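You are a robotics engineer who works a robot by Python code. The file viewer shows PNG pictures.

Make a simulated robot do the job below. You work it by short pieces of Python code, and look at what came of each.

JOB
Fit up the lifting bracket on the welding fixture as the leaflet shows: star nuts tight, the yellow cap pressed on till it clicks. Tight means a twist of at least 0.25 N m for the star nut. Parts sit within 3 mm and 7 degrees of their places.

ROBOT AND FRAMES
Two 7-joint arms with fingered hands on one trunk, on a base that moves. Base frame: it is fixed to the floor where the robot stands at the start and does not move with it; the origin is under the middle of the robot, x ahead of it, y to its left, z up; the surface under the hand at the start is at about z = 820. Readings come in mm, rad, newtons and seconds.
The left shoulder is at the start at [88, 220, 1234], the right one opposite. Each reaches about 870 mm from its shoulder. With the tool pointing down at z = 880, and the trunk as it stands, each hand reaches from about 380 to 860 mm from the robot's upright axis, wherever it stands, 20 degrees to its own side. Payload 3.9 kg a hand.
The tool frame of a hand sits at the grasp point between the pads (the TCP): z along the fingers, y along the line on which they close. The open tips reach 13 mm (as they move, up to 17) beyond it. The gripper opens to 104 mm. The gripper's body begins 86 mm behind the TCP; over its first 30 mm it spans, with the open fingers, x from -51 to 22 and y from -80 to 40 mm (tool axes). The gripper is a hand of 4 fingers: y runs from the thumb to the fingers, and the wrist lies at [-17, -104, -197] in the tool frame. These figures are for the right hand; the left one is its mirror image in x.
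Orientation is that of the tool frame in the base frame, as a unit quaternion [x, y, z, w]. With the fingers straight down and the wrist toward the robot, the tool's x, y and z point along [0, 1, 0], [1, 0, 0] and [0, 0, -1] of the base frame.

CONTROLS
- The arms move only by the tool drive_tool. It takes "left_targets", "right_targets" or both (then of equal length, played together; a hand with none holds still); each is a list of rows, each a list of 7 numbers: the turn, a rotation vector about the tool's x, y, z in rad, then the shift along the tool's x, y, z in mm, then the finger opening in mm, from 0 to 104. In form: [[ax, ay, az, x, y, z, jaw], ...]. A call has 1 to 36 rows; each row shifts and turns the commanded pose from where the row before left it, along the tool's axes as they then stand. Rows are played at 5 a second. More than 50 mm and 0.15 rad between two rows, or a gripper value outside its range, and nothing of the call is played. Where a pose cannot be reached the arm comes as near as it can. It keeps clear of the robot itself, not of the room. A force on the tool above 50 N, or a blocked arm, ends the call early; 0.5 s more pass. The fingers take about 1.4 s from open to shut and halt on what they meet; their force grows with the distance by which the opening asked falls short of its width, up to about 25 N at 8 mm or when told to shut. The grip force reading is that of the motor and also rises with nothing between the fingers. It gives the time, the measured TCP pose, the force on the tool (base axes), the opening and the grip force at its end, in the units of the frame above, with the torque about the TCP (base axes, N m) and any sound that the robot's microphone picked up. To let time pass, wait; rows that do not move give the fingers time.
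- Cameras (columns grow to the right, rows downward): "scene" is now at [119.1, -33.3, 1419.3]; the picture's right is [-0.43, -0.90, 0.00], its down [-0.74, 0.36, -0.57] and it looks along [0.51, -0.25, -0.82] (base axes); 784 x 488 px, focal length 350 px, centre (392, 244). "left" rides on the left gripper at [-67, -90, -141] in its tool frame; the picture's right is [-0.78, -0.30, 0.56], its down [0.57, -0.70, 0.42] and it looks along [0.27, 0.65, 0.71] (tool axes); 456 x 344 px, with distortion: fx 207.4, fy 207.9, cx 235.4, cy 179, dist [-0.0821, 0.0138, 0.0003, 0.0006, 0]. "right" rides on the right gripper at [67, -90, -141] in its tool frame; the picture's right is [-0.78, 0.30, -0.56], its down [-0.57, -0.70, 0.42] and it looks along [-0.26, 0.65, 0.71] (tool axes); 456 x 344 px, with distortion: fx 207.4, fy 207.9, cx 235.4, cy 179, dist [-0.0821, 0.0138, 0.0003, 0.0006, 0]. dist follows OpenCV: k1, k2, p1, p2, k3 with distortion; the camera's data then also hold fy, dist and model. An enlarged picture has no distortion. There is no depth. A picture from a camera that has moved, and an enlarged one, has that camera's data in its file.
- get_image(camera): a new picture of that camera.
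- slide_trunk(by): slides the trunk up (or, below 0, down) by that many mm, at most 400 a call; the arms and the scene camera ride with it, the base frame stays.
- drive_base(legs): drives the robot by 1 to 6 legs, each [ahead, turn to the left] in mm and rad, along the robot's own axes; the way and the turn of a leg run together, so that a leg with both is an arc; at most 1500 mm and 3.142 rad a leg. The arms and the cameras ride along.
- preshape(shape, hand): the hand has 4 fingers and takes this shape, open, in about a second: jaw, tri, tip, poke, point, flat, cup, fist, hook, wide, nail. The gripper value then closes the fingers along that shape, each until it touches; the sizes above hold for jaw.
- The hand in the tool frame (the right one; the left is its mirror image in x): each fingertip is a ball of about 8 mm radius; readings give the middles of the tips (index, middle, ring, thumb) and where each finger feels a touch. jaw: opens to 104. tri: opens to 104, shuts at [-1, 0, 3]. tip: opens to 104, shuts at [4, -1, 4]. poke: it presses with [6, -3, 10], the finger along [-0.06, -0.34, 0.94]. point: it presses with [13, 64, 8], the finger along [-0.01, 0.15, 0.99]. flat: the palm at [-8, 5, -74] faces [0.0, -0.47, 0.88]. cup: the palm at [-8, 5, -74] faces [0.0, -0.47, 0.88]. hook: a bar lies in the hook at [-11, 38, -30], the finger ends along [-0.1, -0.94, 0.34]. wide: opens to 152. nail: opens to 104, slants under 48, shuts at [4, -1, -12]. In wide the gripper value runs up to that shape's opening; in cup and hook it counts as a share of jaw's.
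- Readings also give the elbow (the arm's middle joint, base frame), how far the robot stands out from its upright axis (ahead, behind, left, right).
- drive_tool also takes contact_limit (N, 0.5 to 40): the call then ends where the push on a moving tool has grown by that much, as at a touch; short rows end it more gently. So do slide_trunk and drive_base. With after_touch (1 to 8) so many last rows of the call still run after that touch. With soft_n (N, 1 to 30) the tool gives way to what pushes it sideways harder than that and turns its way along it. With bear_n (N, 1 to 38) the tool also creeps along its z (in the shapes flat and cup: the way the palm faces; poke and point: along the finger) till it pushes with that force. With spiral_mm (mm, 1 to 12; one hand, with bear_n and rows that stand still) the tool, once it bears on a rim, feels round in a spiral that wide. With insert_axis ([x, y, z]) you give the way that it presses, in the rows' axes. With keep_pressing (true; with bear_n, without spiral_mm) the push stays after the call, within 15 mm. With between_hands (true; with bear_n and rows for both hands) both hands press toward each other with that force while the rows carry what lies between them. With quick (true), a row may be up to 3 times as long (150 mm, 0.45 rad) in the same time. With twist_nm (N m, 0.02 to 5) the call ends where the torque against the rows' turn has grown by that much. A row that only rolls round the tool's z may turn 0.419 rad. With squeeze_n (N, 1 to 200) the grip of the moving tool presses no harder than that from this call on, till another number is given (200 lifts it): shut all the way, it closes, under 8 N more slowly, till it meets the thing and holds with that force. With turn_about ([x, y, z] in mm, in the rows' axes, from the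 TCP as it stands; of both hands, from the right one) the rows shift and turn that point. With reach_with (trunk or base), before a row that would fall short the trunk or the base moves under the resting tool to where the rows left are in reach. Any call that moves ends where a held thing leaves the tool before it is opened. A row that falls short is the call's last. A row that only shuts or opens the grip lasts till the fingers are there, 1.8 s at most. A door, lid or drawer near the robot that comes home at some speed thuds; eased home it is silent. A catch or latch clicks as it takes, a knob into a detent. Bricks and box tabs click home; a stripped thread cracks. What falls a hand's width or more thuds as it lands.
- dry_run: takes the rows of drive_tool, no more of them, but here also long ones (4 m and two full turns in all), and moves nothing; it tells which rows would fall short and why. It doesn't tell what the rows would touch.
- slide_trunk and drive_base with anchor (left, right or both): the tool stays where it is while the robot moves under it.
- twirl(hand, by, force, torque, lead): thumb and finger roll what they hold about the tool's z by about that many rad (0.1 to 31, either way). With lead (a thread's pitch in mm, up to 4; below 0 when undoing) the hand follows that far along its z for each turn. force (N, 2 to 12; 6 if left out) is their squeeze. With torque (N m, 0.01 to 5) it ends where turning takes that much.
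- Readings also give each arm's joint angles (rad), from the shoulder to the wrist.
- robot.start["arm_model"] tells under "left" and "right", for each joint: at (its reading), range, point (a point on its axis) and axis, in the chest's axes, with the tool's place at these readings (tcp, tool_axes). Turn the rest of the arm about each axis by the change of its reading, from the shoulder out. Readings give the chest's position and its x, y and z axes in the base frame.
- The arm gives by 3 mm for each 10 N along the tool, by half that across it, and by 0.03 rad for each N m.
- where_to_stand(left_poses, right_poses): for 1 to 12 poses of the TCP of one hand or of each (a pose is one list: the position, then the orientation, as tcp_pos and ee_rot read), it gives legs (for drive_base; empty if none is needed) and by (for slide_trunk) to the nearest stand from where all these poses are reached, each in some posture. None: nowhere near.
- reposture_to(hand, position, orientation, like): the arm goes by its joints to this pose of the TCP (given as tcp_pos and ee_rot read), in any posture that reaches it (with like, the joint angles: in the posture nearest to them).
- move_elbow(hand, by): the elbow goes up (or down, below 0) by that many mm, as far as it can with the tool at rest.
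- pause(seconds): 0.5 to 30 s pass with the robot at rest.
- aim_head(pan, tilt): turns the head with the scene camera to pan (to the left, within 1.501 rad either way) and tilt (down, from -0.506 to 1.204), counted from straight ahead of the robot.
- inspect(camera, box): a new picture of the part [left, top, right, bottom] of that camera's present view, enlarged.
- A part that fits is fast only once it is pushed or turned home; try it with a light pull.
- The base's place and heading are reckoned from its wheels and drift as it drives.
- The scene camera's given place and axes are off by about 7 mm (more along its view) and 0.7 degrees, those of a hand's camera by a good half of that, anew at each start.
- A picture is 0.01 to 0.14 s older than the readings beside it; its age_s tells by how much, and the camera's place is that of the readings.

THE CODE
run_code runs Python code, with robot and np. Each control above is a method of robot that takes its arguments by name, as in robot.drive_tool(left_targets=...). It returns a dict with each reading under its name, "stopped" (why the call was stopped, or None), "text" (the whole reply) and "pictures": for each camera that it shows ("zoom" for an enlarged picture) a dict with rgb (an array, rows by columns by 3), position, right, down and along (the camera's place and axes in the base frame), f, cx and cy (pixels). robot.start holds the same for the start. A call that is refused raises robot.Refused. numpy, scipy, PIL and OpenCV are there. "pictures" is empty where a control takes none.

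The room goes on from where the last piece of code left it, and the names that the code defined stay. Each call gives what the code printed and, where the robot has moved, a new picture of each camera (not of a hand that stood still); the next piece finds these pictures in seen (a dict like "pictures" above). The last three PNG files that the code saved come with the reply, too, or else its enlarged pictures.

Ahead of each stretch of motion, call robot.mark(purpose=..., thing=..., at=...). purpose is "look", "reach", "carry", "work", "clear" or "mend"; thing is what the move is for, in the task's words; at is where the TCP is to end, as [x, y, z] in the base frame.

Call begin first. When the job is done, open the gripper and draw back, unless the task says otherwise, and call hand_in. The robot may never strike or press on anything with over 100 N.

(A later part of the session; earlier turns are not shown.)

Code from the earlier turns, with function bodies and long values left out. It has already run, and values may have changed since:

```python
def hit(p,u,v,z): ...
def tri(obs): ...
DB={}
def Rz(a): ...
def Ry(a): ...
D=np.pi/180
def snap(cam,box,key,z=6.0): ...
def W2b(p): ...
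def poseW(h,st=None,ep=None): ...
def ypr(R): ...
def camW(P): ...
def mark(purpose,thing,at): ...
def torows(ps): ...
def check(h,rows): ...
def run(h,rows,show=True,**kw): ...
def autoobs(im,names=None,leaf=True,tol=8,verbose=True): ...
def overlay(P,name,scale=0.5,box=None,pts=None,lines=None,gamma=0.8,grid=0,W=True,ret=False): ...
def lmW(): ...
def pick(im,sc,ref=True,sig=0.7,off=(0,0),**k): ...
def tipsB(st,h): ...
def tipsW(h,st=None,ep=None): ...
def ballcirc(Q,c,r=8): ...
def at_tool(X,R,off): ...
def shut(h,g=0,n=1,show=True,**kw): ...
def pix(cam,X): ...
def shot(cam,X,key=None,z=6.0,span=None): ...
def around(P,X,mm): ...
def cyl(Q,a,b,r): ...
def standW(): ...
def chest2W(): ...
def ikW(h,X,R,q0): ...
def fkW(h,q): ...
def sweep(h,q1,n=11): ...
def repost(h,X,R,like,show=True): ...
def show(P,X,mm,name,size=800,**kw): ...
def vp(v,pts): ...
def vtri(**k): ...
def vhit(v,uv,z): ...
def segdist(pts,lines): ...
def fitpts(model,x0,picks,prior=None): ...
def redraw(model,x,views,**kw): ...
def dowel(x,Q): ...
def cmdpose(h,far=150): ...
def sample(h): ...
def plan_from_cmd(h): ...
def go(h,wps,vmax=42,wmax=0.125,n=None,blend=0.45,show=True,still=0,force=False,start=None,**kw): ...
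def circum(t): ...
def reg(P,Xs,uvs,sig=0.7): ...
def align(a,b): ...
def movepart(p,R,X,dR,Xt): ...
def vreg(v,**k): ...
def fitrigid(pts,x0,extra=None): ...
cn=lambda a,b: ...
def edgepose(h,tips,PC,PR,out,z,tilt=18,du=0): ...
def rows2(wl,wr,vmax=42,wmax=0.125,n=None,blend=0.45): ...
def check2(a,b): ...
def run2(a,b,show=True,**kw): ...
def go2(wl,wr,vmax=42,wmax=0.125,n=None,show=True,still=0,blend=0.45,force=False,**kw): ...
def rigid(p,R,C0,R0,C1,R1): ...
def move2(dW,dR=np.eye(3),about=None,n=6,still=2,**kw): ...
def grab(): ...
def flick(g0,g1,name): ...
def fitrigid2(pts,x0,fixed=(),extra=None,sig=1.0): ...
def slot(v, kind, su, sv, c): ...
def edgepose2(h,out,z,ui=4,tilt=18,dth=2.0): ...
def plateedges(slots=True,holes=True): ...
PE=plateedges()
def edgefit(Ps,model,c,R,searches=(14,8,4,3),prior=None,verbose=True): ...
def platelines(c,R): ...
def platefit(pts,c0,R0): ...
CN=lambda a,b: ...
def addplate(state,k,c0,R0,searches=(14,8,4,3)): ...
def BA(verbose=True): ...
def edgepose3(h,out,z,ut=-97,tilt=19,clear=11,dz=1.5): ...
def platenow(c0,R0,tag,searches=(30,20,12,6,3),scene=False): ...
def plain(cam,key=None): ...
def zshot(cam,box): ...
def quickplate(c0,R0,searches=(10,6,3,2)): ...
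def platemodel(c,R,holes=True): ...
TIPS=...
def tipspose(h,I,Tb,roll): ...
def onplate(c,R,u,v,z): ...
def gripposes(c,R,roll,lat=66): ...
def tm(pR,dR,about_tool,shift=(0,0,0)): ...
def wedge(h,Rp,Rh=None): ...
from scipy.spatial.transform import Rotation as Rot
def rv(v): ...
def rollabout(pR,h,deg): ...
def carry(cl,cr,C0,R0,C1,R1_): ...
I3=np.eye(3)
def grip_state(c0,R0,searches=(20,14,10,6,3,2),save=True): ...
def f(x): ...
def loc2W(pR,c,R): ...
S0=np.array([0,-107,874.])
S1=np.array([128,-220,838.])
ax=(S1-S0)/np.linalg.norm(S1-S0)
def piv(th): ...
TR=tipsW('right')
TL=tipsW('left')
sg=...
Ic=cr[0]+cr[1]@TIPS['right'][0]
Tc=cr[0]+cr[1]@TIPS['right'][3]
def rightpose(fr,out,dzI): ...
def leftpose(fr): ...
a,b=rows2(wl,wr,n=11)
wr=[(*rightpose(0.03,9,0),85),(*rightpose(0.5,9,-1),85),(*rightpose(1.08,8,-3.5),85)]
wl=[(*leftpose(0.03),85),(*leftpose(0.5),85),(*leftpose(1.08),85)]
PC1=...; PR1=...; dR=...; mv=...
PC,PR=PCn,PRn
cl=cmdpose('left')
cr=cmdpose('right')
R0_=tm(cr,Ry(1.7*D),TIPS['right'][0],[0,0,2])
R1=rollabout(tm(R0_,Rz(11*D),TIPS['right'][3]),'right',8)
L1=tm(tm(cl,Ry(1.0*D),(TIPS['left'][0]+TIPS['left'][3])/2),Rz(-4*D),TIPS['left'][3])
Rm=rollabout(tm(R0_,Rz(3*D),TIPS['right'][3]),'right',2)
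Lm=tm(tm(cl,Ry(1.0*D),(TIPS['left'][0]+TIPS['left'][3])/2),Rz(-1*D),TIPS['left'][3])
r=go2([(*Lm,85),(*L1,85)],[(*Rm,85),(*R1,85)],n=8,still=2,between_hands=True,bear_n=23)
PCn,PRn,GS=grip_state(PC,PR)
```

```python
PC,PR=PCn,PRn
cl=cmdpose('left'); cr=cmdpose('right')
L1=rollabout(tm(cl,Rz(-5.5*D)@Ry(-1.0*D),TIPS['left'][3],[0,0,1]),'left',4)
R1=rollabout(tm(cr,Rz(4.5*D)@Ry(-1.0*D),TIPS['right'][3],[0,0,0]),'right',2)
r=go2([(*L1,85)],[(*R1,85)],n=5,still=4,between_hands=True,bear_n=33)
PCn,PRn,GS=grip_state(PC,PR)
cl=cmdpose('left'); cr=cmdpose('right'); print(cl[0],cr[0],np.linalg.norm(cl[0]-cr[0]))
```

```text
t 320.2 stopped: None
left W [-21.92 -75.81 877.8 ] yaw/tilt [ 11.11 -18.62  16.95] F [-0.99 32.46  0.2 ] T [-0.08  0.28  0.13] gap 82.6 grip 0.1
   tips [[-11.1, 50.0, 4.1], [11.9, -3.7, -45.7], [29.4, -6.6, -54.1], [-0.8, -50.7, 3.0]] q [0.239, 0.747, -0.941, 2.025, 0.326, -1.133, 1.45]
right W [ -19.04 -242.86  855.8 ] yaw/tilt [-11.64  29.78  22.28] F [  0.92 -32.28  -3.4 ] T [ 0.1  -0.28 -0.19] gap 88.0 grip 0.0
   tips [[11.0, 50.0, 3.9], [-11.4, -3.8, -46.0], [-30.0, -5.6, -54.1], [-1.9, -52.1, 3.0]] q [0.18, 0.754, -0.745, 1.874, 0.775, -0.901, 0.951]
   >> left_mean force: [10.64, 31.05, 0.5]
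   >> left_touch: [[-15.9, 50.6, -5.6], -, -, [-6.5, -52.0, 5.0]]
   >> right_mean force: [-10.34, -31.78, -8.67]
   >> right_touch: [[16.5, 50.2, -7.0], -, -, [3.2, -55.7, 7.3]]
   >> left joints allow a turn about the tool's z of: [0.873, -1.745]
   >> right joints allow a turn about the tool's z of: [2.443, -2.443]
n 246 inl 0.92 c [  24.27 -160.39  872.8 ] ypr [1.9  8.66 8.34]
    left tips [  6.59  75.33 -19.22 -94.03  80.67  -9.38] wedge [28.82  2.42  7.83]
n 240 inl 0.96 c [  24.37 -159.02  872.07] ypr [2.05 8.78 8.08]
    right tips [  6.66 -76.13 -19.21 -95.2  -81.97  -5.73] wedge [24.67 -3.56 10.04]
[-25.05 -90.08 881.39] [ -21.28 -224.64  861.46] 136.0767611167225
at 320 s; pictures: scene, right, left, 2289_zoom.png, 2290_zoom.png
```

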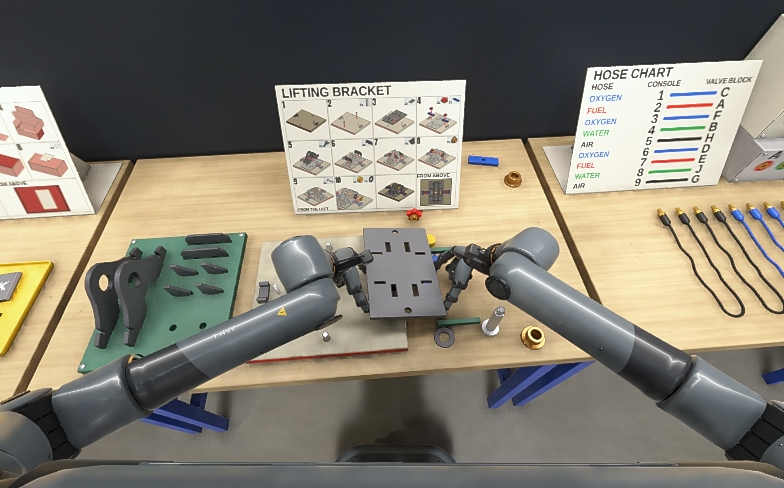

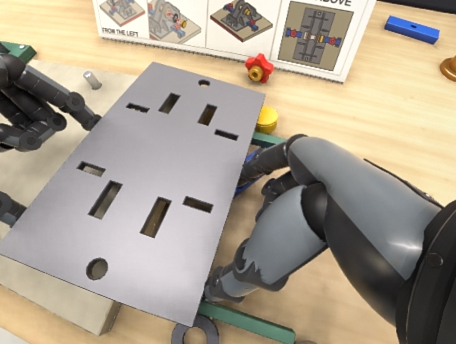

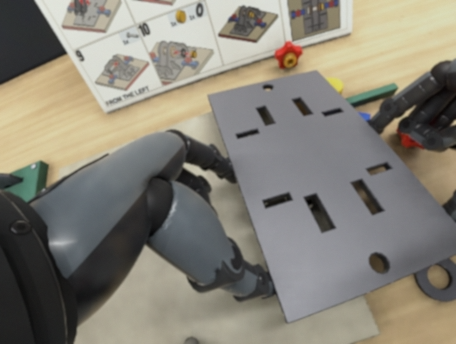

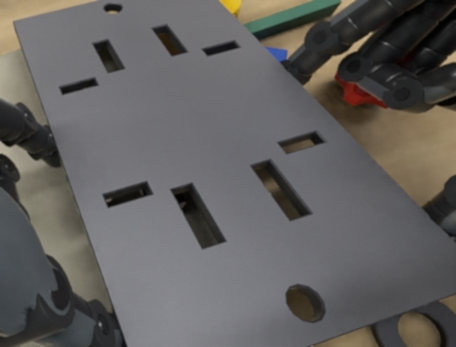

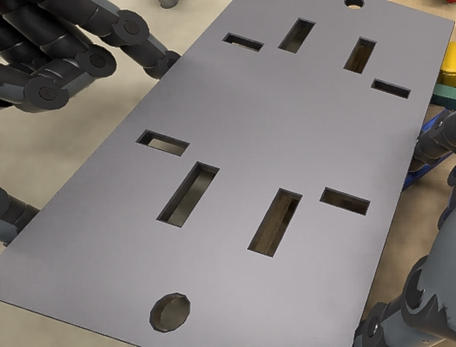

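```python
PC,PR=PCn,PRn
mark('carry','base plate',[-20,-158,880])
Cg=np.array([27,-159,891.])
W=carry(cl,cr,PC,PR,Cg,I3)
L2=tm(W[0],Rz(-1.5*D)@Ry(-0.7*D),TIPS['left'][3],[0,0,8]); L2=rollabout(L2,'left',2)
R2=tm(W[1],Rz(1.5*D)@Ry(-1.5*D),TIPS['right'][3],[0,0,1]); R2=rollabout(R2,'right',6)
r=go2([(*L2,85)],[(*R2,85)],n=12,still=3,between_hands=True,bear_n=34)
PCn,PRn,GS=grip_state(Cg,I3)
cl=cmdpose('left'); cr=cmdpose('right'); print(cl[0],cr[0],np.linalg.norm(cl[0]-cr[0]))
```

```text
t 323.5 stopped: None
left W [-16.33 -70.26 882.3 ] yaw/tilt [  6.33 -29.48   9.8 ] F [ 2.72 33.12 -8.9 ] T [-0.05  0.66  0.6 ] gap 84.9 grip 0.1
   tips [[-11.4, 48.8, 3.5], [11.9, -3.7, -45.7], [29.4, -6.6, -54.1], [0.1, -50.6, 2.8]] q [0.099, 0.803, -0.881, 2.037, 0.22, -0.822, 1.442]
right W [ -17.07 -240.72  872.6 ] yaw/tilt [-8.13 29.15 12.25] F [ -2.22 -33.04 -12.4 ] T [ 0.05  0.27 -0.28] gap 87.1 grip 0.1
   tips [[11.2, 48.7, 4.3], [-11.4, -3.8, -46.0], [-30.0, -5.6, -54.1], [0.8, -51.9, 3.1]] q [0.08, 0.75, -0.723, 1.976, 0.536, -0.843, 1.025]
   >> left_mean force: [14.22, 30.77, -5.36]
   >> left_touch: [[-16.1, 48.6, -4.0], -, -, [-5.4, -52.3, 5.2]]
   >> right_mean force: [-14.15, -31.15, -12.17]
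   >> right_touch: [[15.8, 49.0, -6.0], -, -, [5.2, -54.9, 6.8]]
   >> left joints allow a turn about the tool's z of: [6.109, -1.571]
   >> right joints allow a turn about the tool's z of: [1.571, -0.524]
n 260 inl 0.94 c [  26.37 -157.32  890.52] ypr [-0.83  1.1   3.64]
    left tips [  5.38  75.8  -17.58 -94.19  82.62 -10.25] wedge [33.94  1.81  7.55]
n 254 inl 0.96 c [  26.56 -159.38  889.05] ypr [-0.77  1.19  3.5 ]
    right tips [  6.41 -72.49 -19.17 -93.69 -79.03  -6.24] wedge [26.74 -1.9   9.38]
[-20.77 -88.89 890.68] [ -18.35 -223.68  883.52] 135.0034568123686
at 323 s; pictures: scene, right, left, 2318_zoom.png, 2319_zoom.png
```

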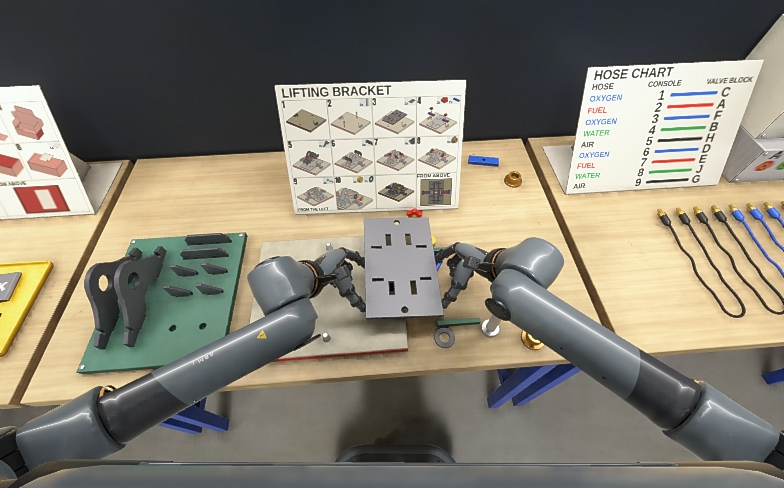

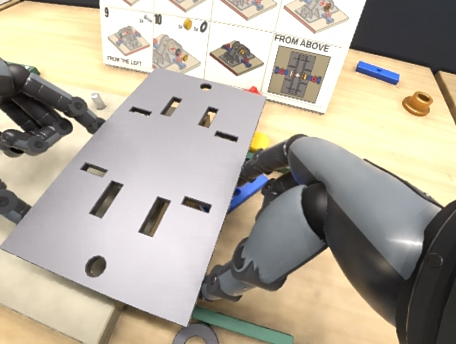

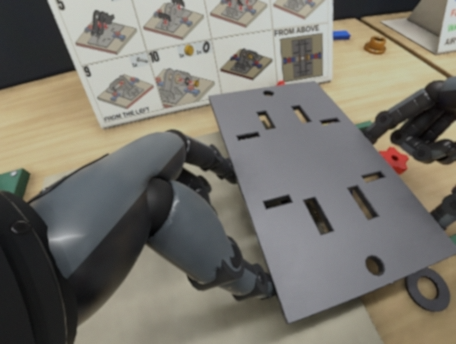

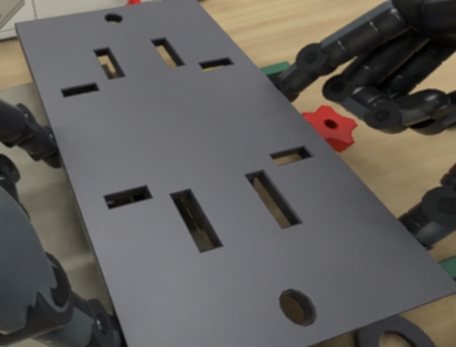

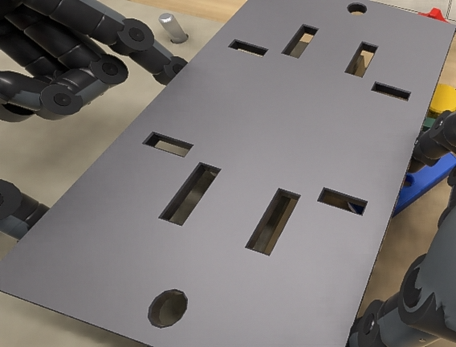

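```python
mark('carry','base plate',[-18,0,880])
def pl2(dl,dr,n,still=0,**kw):
    cl=cmdpose('left'); cr=cmdpose('right')
    L=dl(cl) if callable(dl) else (cl[0]+np.array(dl,float),cl[1])
    Rr=dr(cr) if callable(dr) else (cr[0]+np.array(dr,float),cr[1])
    return go2([(*L,85)],[(*Rr,85)],n=n,still=still,**kw)
r=pl2([0,20,-1.5],[0,20,5],n=8)
PCn,PRn,GS=grip_state(PCn+[0,20,1.5],I3)
cl=cmdpose('left'); cr=cmdpose('right'); print(cl[0],cr[0],np.linalg.norm(cl[0]-cr[0]))
```

```text
t 325.5 stopped: None
left W [-16.8  -51.83 879.6 ] yaw/tilt [  6.8  -29.37  10.01] F [ 2.73 33.66 -4.4 ] T [-0.03  0.72  0.82] gap 87.6 grip 0.0
   tips [[-12.1, 50.7, 5.2], [11.9, -3.7, -45.7], [29.4, -6.6, -54.1], [0.1, -50.6, 2.8]] q [0.075, 0.85, -0.859, 2.044, 0.248, -0.784, 1.428]
right W [ -15.86 -221.65  878.6 ] yaw/tilt [-8.17 29.11 12.42] F [ -2.87 -33.29  -9.9 ] T [ 0.07  0.25 -0.46] gap 87.2 grip 0.1
   tips [[11.2, 48.7, 4.3], [-11.4, -3.8, -46.0], [-30.0, -5.6, -54.1], [-0.2, -51.5, 2.9]] q [0.098, 0.705, -0.744, 1.981, 0.49, -0.883, 1.056]
   >> left_touch: [[-15.8, 48.7, -4.3], -, -, [-5.7, -51.9, 5.8]]
   >> right_touch: [[15.3, 49.0, -6.1], -, -, [5.1, -55.3, 7.6]]
   >> left joints allow a turn about the tool's z of: [6.109, -2.094]
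   >> right joints allow a turn about the tool's z of: [1.571, -0.524]
n 255 inl 0.96 c [  26.51 -137.42  890.12] ypr [-0.88  0.87  0.31]
    left tips [  6.54  74.16 -17.04 -94.81  81.18  -7.19] wedge [30.59  2.69  7.86]
n 261 inl 0.98 c [  28.03 -137.64  890.3 ] ypr [-0.57  1.08 -0.02]
    right tips [  5.77 -73.83 -19.   -93.97 -81.85  -6.4 ] wedge [30.28 -1.48  9.75]
[-21.07 -68.54 888.86] [ -18.41 -203.69  888.74] 135.18043608943768
at 325 s; pictures: scene, right, left, 2359_zoom.png, 2360_zoom.png
```

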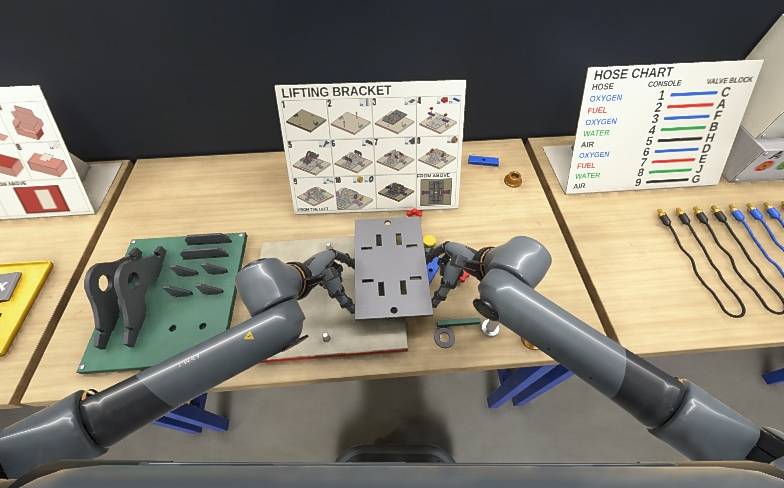

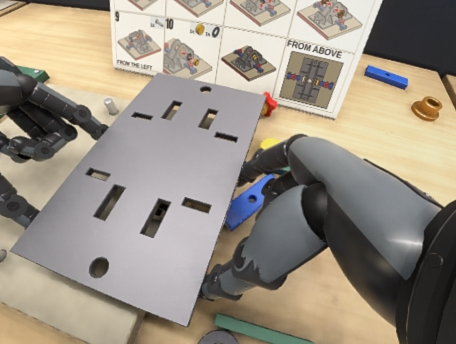

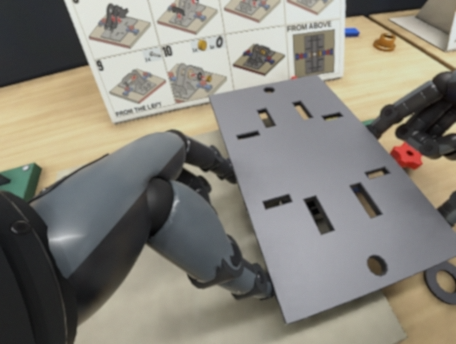

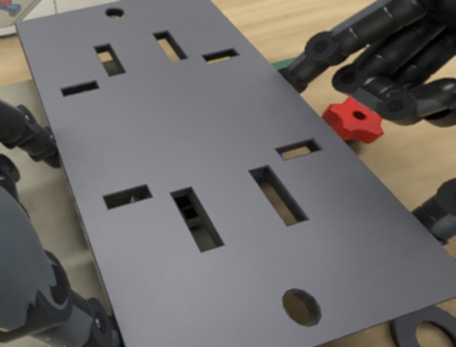

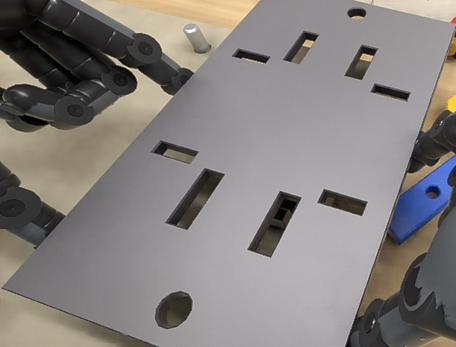

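```python
r=pl2([0,68,0.5],[0,68,0.5],n=19)
PCn,PRn,GS=grip_state(PCn+[0,68,0.5],I3)
ok=r['stopped'] is None and abs(r['left_force'][1])>26 and abs(r['right_force'][1])>26
print(ok)
```

```text
t 329.8 stopped: None
left W [-16.   14.8 880.7] yaw/tilt [  6.49 -29.54   9.75] F [ 2.85 32.21 -4.  ] T [-0.04  0.64  0.76] gap 88.5 grip 0.2
   tips [[-12.1, 50.7, 5.2], [11.9, -3.7, -45.7], [29.4, -6.6, -54.1], [0.1, -50.6, 2.8]] q [-0.002, 1.038, -0.778, 2.079, 0.379, -0.642, 1.374]
right W [ -16.71 -154.9   879.2 ] yaw/tilt [-8.06 29.   12.44] F [ -3.42 -31.57 -10.5 ] T [ 0.06  0.3  -0.29] gap 82.0 grip 0.1
   tips [[10.9, 48.0, 3.6], [-11.4, -3.8, -46.0], [-30.0, -5.6, -54.1], [-0.2, -51.5, 2.9]] q [0.141, 0.538, -0.826, 1.929, 0.335, -0.96, 1.136]
   >> left_touch: [[-15.9, 48.6, -3.3], -, -, [-6.1, -51.8, 6.2]]
   >> right_touch: [[16.0, 48.7, -7.4], -, -, [5.5, -55.6, 6.5]]
   >> left joints allow a turn about the tool's z of: [6.283, -2.094]
   >> right joints allow a turn about the tool's z of: [1.571, -0.698]
n 255 inl 0.95 c [ 26.49 -70.12 892.42] ypr [-0.63  1.08  0.69]
    left tips [  7.76  73.16 -18.42 -93.6   81.02  -9.45] wedge [31.04  2.18  7.42]
n 258 inl 0.97 c [ 28.04 -70.62 890.32] ypr [-0.53  1.06  0.31]
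    right tips [  4.2  -74.72 -17.48 -94.9  -82.2   -5.31] wedge [29.85 -1.47  9.79]
True
at 330 s; pictures: scene, right, left, 2400_zoom.png, 2401_zoom.png
```

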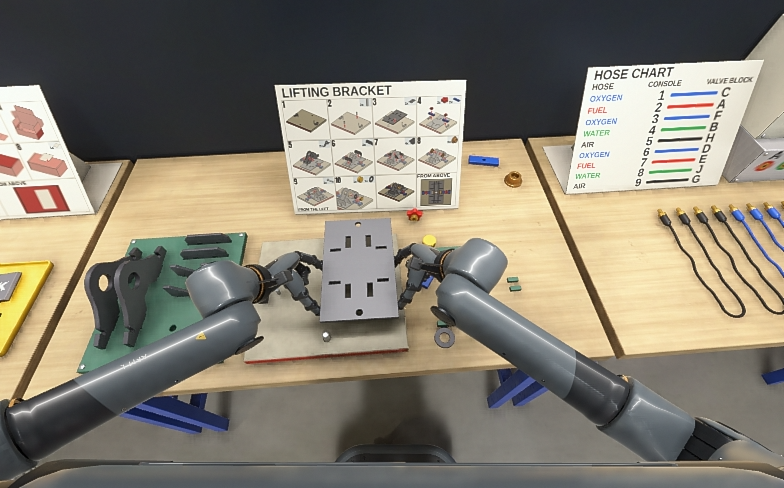

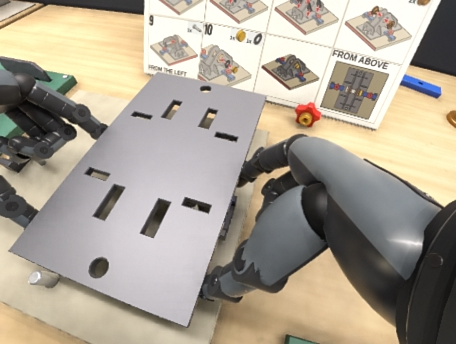

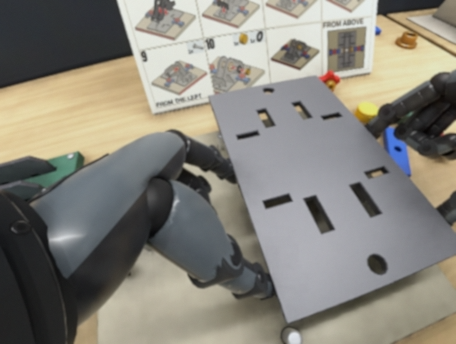

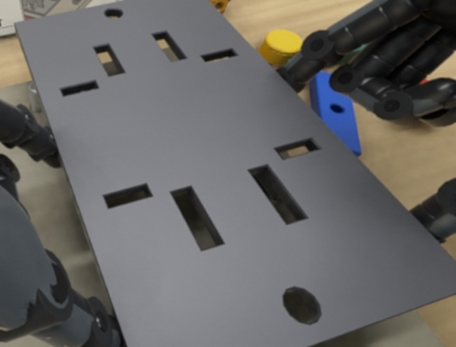

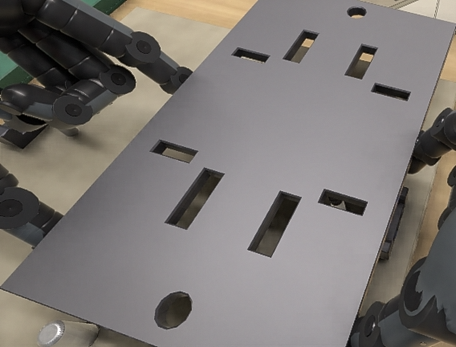

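```python
r=pl2([0,69.5,1.0],[0,70.5,2.0],n=19)
PCn,PRn,GS=grip_state(PCn+[0,70,1.5],I3)
P=snap('scene',(250,205,430,365),'hov_s'); overlay(P,'a.png',scale=1.0)
```

```text
t 334.0 stopped: None
left W [-17.41  85.29 882.3 ] yaw/tilt [  6.79 -29.79   9.89] F [  2.66  31.6  -11.2 ] T [-0.02  0.56  0.82] gap 86.8 grip 0.0
   tips [[-12.1, 50.7, 5.2], [11.9, -3.7, -45.7], [29.4, -6.6, -54.1], [0.1, -50.6, 2.8]] q [-0.049, 1.248, -0.742, 2.068, 0.534, -0.452, 1.332]
right W [-16.1  -82.69 882.1 ] yaw/tilt [-8.35 28.98 12.52] F [ -2.74 -31.1   -9.9 ] T [ 0.02  0.34 -0.38] gap 85.1 grip 0.0
   tips [[11.0, 49.5, 3.9], [-11.4, -3.8, -46.0], [-30.0, -5.6, -54.1], [-0.2, -51.5, 2.9]] q [0.199, 0.368, -0.916, 1.834, 0.197, -1.016, 1.229]
   >> left_touch: [[-15.4, 49.6, -4.2], -, -, [-6.2, -52.4, 6.3]]
   >> right_touch: [[15.9, 48.7, -6.1], -, -, [5.3, -55.8, 6.7]]
   >> left joints allow a turn about the tool's z of: [6.283, -2.269]
   >> right joints allow a turn about the tool's z of: [1.047, -0.873]
n 253 inl 0.96 c [ 26.77   0.18 895.02] ypr [-0.74  1.24  0.31]
    left tips [  6.04  73.63 -18.99 -95.38  80.9  -10.14] wedge [30.96  2.52  7.34]
n 261 inl 0.97 c [ 27.99   0.6  893.66] ypr [-0.64  1.26  0.14]
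    right tips [  6.54 -73.67 -18.63 -94.05 -81.15  -6.25] wedge [30.01 -1.58  9.66]
at 334 s; pictures: scene, right, left, a.png
```

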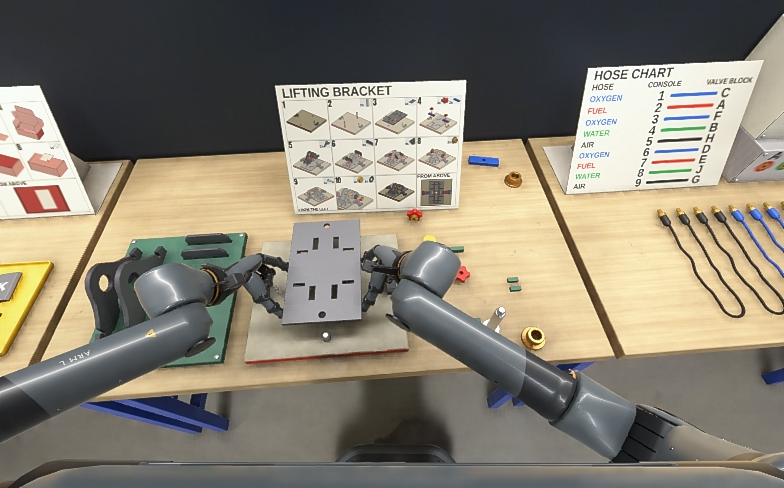

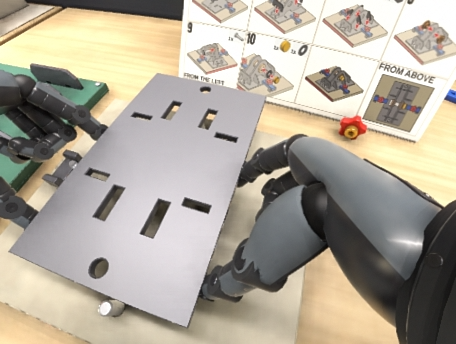

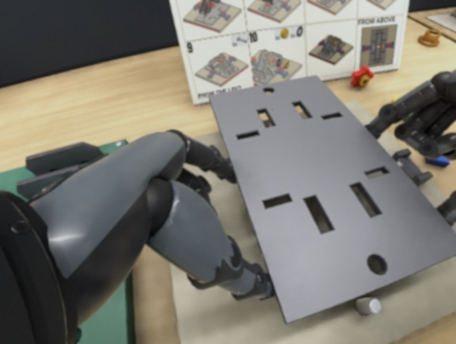

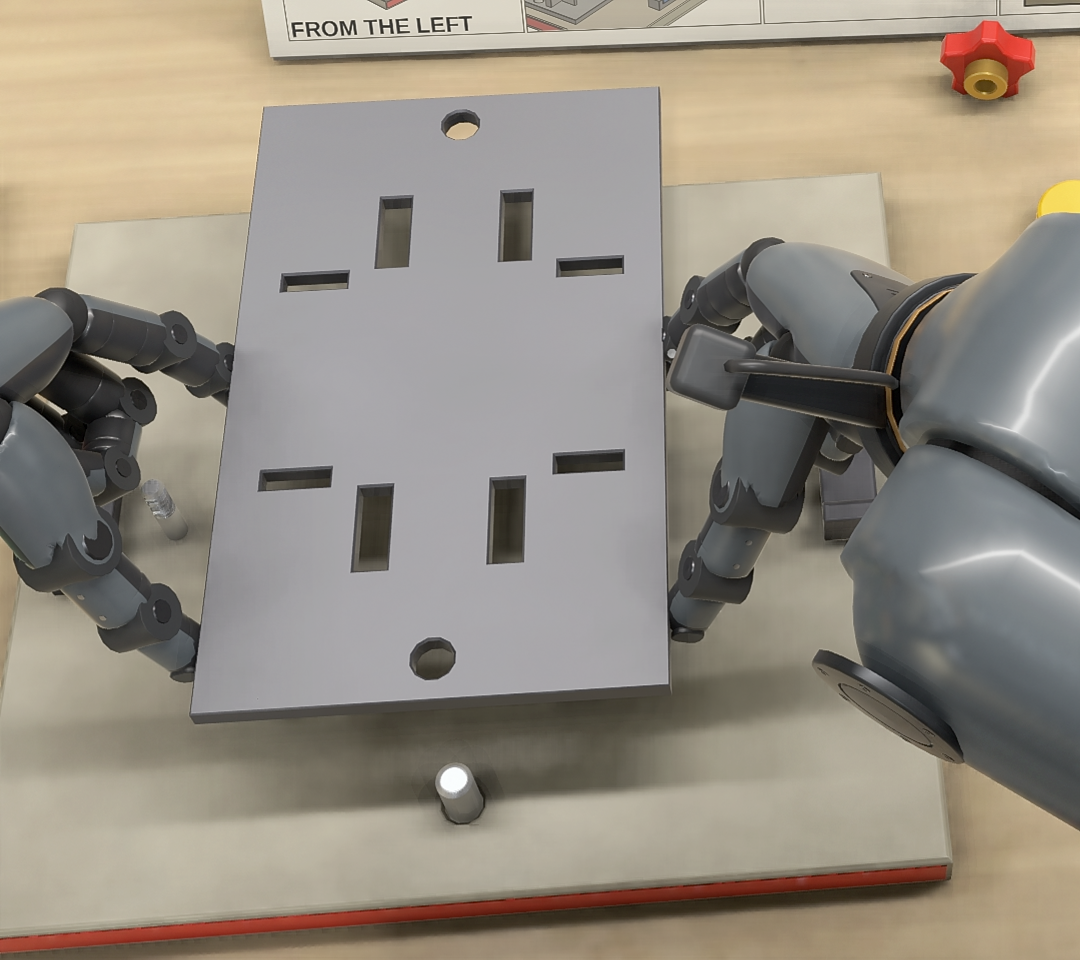

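```python
P=snap('right',(0,70,130,250),'hov_r'); overlay(P,'a.png',scale=1.0)
P=snap('left',(340,70,456,230),'hov_l'); overlay(P,'b.png',scale=1.0)
```

```text
at 334 s; pictures: a.png, b.png
```

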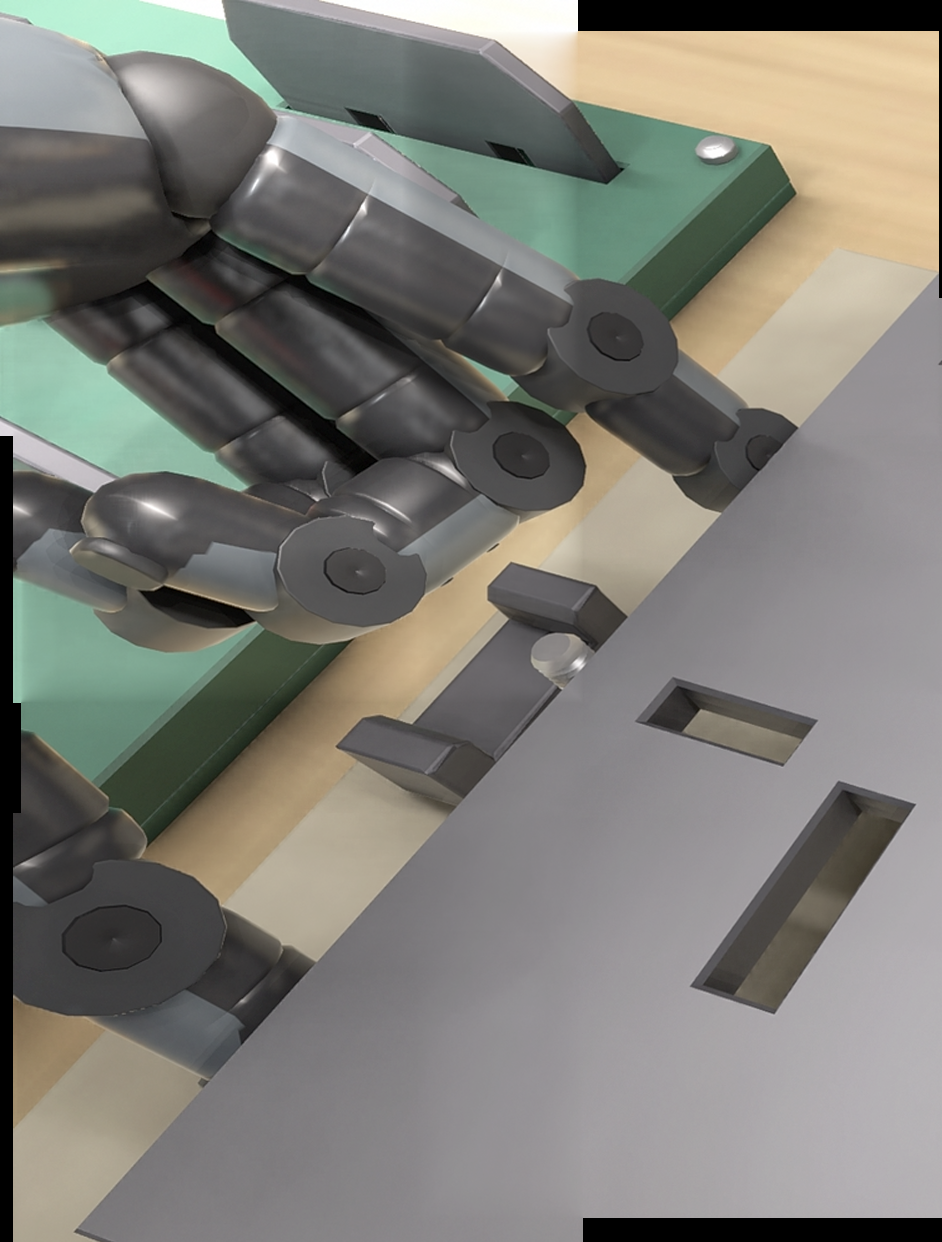

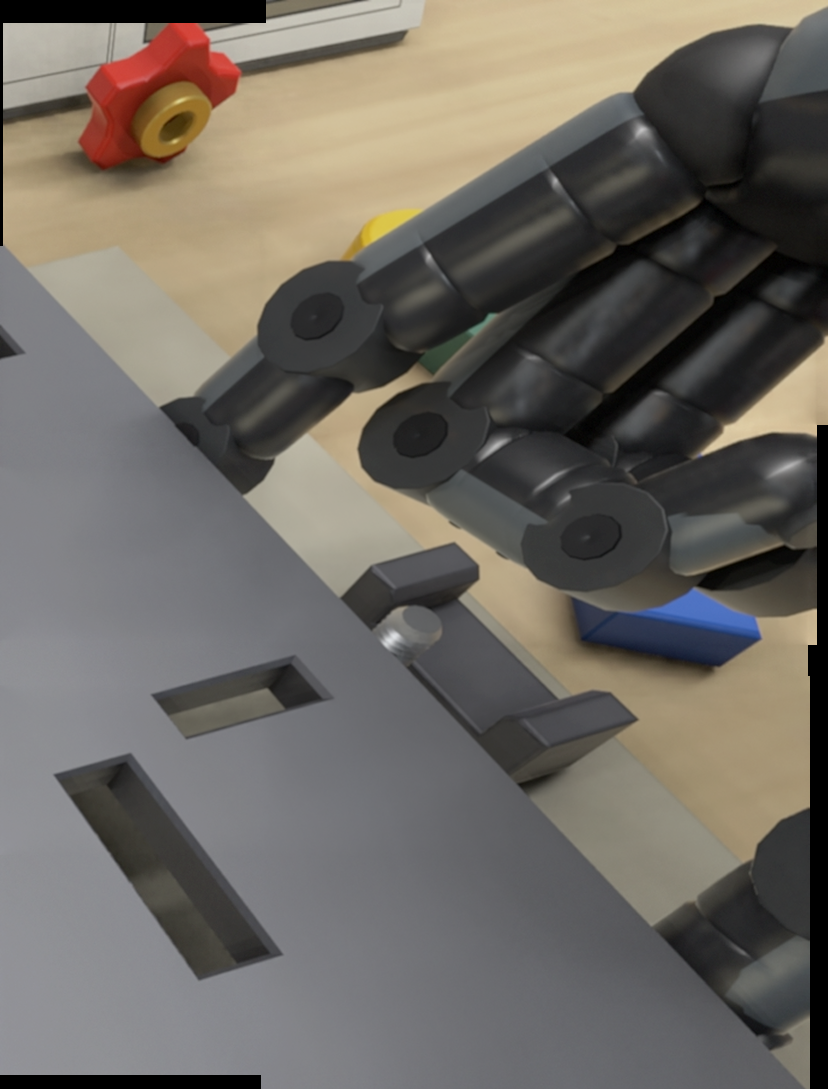

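```python
Qr=camW(DB['hov_r']); Qs=camW(DB['hov_s']); Ql=camW(DB['hov_l'])
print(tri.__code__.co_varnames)
def tri2(obs):
    A_=np.zeros((3,3)); b_=np.zeros(3); rays=[]
    for Q,(u,v) in obs:
        d=np.array(Q['along'])+(u-Q['cx'])/Q['f']*np.array(Q['right'])+(v-Q['cy'])/Q['f']*np.array(Q['down']); d/=np.linalg.norm(d)
        M=np.eye(3)-np.outer(d,d); A_+=M; b_+=M@Q['position']; rays.append((M,Q['position']))
    X=np.linalg.solve(A_,b_); return X,[float(np.linalg.norm(M@(X-p))) for M,p in rays]
p,R=poseW('left')
KN={}
for nm,a_,b_ in (('mPIP',(521,456),(137,399)),('mDIP',(356,571),(118,469)),('iPIP',(615,336),(176,332)),('thumbMCP',(112,938),(97,545)),('stud',(556,653),(152,486))):
    X,e=tri2([(Qr,a_),(Qs,b_)]); KN[nm]=(X-p)@R; print(nm,X,np.round(e,1),'tool',KN[nm])
# disc radius
X=p+R@KN['mPIP']; n_=R[:,0]
def hitplane(Q,uv,X,n_):
    d=np.array(Q['along'])+(uv[0]-Q['cx'])/Q['f']*np.array(Q['right'])+(uv[1]-Q['cy'])/Q['f']*np.array(Q['down'])
    return Q['position']+d*((X-Q['position'])@n_)/(d@n_)
print([np.linalg.norm(hitplane(Qr,uv,X,n_)-X) for uv in [(584,462),(520,510),(460,455),(510,402)]])
print(tipsW('left'),tipsW('right'))
# ear tops
for nm,a_,b_ in (('L near ear top outer',(337,747),None),):
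    pass
print('ear',[hit(Qr,*uv,857) for uv in [(337,747),(370,716),(465,742),(435,775),(488,590),(513,562),(595,585),(575,605)]])
```

```text
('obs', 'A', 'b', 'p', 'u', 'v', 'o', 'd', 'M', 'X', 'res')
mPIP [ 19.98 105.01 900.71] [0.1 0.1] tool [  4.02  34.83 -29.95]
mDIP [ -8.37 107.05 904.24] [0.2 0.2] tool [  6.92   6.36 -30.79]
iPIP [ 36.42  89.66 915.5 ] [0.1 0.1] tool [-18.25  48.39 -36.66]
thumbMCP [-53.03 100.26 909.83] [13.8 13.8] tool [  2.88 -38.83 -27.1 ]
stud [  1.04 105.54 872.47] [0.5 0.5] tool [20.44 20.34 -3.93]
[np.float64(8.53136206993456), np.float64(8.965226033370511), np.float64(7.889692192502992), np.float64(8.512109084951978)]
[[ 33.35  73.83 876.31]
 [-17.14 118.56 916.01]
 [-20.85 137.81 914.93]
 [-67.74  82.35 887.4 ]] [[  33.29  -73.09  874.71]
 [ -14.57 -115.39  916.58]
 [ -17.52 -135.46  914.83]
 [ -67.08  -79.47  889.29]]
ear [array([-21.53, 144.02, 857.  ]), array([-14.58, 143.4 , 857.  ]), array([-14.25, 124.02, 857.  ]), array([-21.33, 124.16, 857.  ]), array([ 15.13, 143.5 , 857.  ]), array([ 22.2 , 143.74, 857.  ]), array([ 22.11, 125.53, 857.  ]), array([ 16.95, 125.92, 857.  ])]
at 334 s; pictures: none, as the robot has not moved
```

```python
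mark('carry','base plate',[-54,0,862])
cl=cmdpose('left'); cr=cmdpose('right')
Cm=np.array([-8,0,888.]); Cg=np.array([-10,0,874.5])
Wm=carry(cl,cr,PCn,PRn,Cm,I3); Wg=carry(cl,cr,PCn,PRn,Cg,I3)
wl=[(*rollabout(Wm[0],'left',-5),85),(*rollabout(Wg[0],'left',-8.5),85)]
wr=[(*rollabout(Wm[1],'right',-5),85),(*rollabout(Wg[1],'right',-8),85)]
r=go2(wl,wr,n=18)
PCn,PRn,GS=grip_state(Cg,I3)
P=snap('scene',(270,225,400,360),'hov_s'); c_,R_=edgefit([P],PE,PCn,PRn,(10,6,3))[:2]
overlay(P,'a.png',scale=1.3)
```

```text
t 338.0 stopped: None
left W [-56.9   85.91 860.2 ] yaw/tilt [  5.89 -21.61   6.63] F [  1.57  31.94 -11.3 ] T [-0.04  0.54  1.1 ] gap 83.9 grip 0.0
   tips [[-11.0, 48.8, 4.0], [11.9, -3.7, -45.7], [29.4, -6.6, -54.1], [-1.8, -51.6, 3.4]] q [-0.229, 1.127, -0.677, 2.117, 0.206, -0.6, 1.379]
right W [-53.68 -84.01 862.1 ] yaw/tilt [-5.51 21.09  9.29] F [ -2.04 -32.65 -10.2 ] T [ 0.05  0.36 -0.71] gap 84.7 grip 0.0
   tips [[11.0, 49.5, 3.9], [-11.4, -3.8, -46.0], [-30.0, -5.6, -54.1], [1.7, -50.8, 1.9]] q [0.14, 0.363, -1.005, 1.859, 0.002, -1.091, 1.253]
   >> left_touch: [[-15.1, 49.6, -3.6], -, -, [-6.4, -52.3, 4.9]]
   >> right_touch: [[15.2, 48.4, -5.8], -, -, [6.6, -52.9, 6.0]]
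   >> left joints allow a turn about the tool's z of: [6.283, -2.094]
   >> right joints allow a turn about the tool's z of: [0.873, -4.712]
n 232 inl 0.95 c [-11.25   0.29 873.34] ypr [ 0.32 -0.66 -0.36]
    left tips [  3.73  76.94 -17.59 -96.62  80.19  -8.46] wedge [21.78  3.17  6.81]
n 243 inl 0.98 c [-11.63  -0.67 873.24] ypr [ 0.33 -0.61 -0.77]
    right tips [  6.72 -73.31 -19.28 -92.83 -78.6   -4.69] wedge [22.67 -2.35  9.3 ]
n 279 inl 0.99 c [-10.09   0.94 872.07] ypr [ 0.33 -1.06 -0.66]
at 338 s; pictures: scene, right, left, a.png
```

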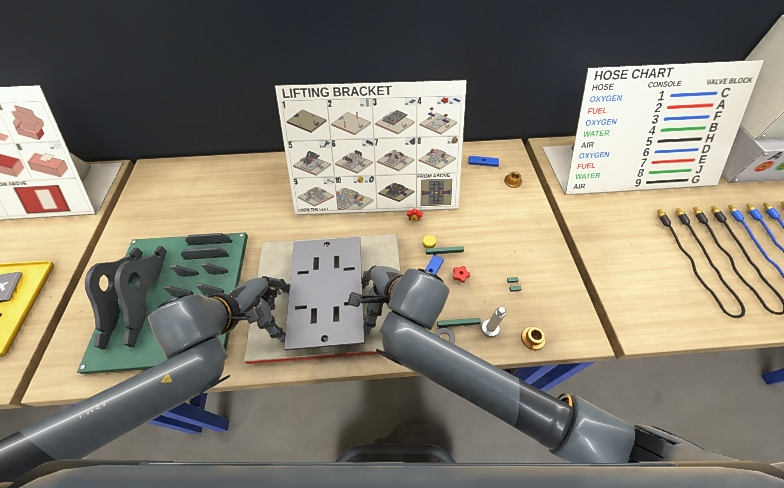

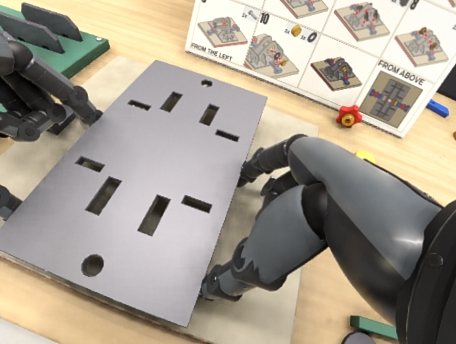

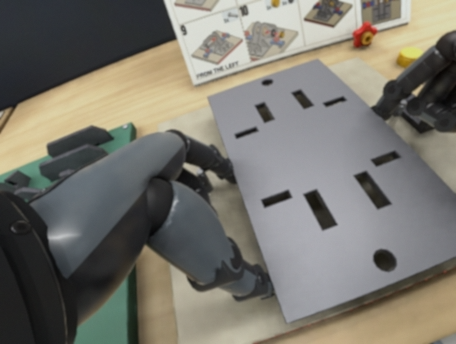

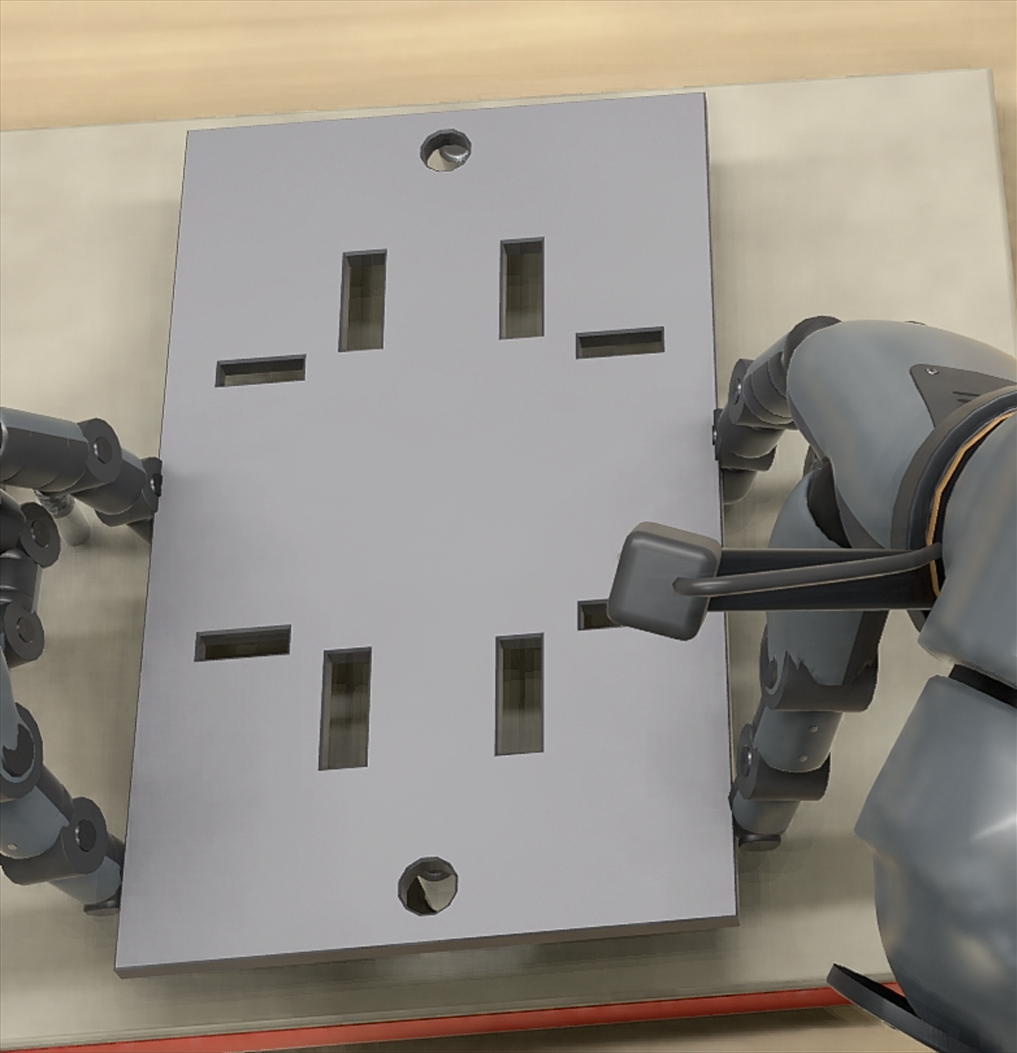

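```python
cl=cmdpose('left'); cr=cmdpose('right')
Cn=np.array([-11,0.1,873.]); 
W=carry(cl,cr,Cn,Rz(0.33*D)@Ry(-0.6*D),np.array([-10.3,0,862.]),I3)
r=go2([(*tm(W[0],Rz(0.8*D),TIPS['left'][0],[0,0,0.5]),85)],[(*tm(W[1],I3,TIPS['right'][0],[0,0,-0.5]),85)],n=7,still=3)
PCn,PRn,GS=grip_state(np.array([-10.3,0,870.]),I3)
P=snap('scene',(270,225,400,360),'hov_s'); c_,R_=edgefit([P],PE,PCn,PRn,(10,6,3))[:2]
overlay(P,'a.png',scale=1.3)
```

```text
t 340.3 stopped: None
left W [-54.52  84.99 856.9 ] yaw/tilt [  5.64 -22.01   5.71] F [-0.22 33.82  0.5 ] T [-0.26  0.02  1.18] gap 87.1 grip 0.1
   tips [[-10.5, 50.0, 5.8], [11.9, -3.7, -45.7], [29.4, -6.6, -54.1], [0.1, -51.4, 3.2]] q [-0.227, 1.105, -0.679, 2.093, 0.19, -0.586, 1.375]
right W [-51.89 -83.65 856.8 ] yaw/tilt [-6.22 21.33  9.67] F [ -3.76 -36.3    1.7 ] T [ 0.17  0.37 -0.78] gap 86.8 grip 0.1
   tips [[10.5, 50.1, 5.0], [-11.4, -3.8, -46.0], [-30.0, -5.6, -54.1], [-0.2, -51.8, 3.4]] q [0.141, 0.351, -1.002, 1.833, 0.005, -1.079, 1.258]
   >> left_mean force: [11.58, 32.21, 0.74]
   >> left_touch: [[-15.7, 49.1, -5.9], -, -, [-7.2, -52.5, 1.1]]
   >> right_mean force: [-16.16, -32.86, 0.93]
   >> right_touch: [[16.1, 49.4, -7.3], -, -, [5.6, -51.3, 4.8]]
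   >> left joints allow a turn about the tool's z of: [6.283, -2.094]
   >> right joints allow a turn about the tool's z of: [0.873, -4.712]
n 234 inl 0.96 c [ -9.98  -0.35 871.35] ypr [0.05 0.04 0.68]
    left tips [  5.82  76.23 -21.37 -95.76  81.02 -13.73] wedge [23.11  3.38  5.29]
n 237 inl 0.99 c [ -9.61  -0.81 869.92] ypr [-0.04  0.22  0.38]
    right tips [  7.7  -73.69 -21.21 -93.75 -79.48  -8.04] wedge [21.8  -2.69  8.76]
n 280 inl 0.97 c [ -9.24   0.64 869.94] ypr [ 0.03 -0.32  0.41]
at 340 s; pictures: scene, right, left, a.png
```

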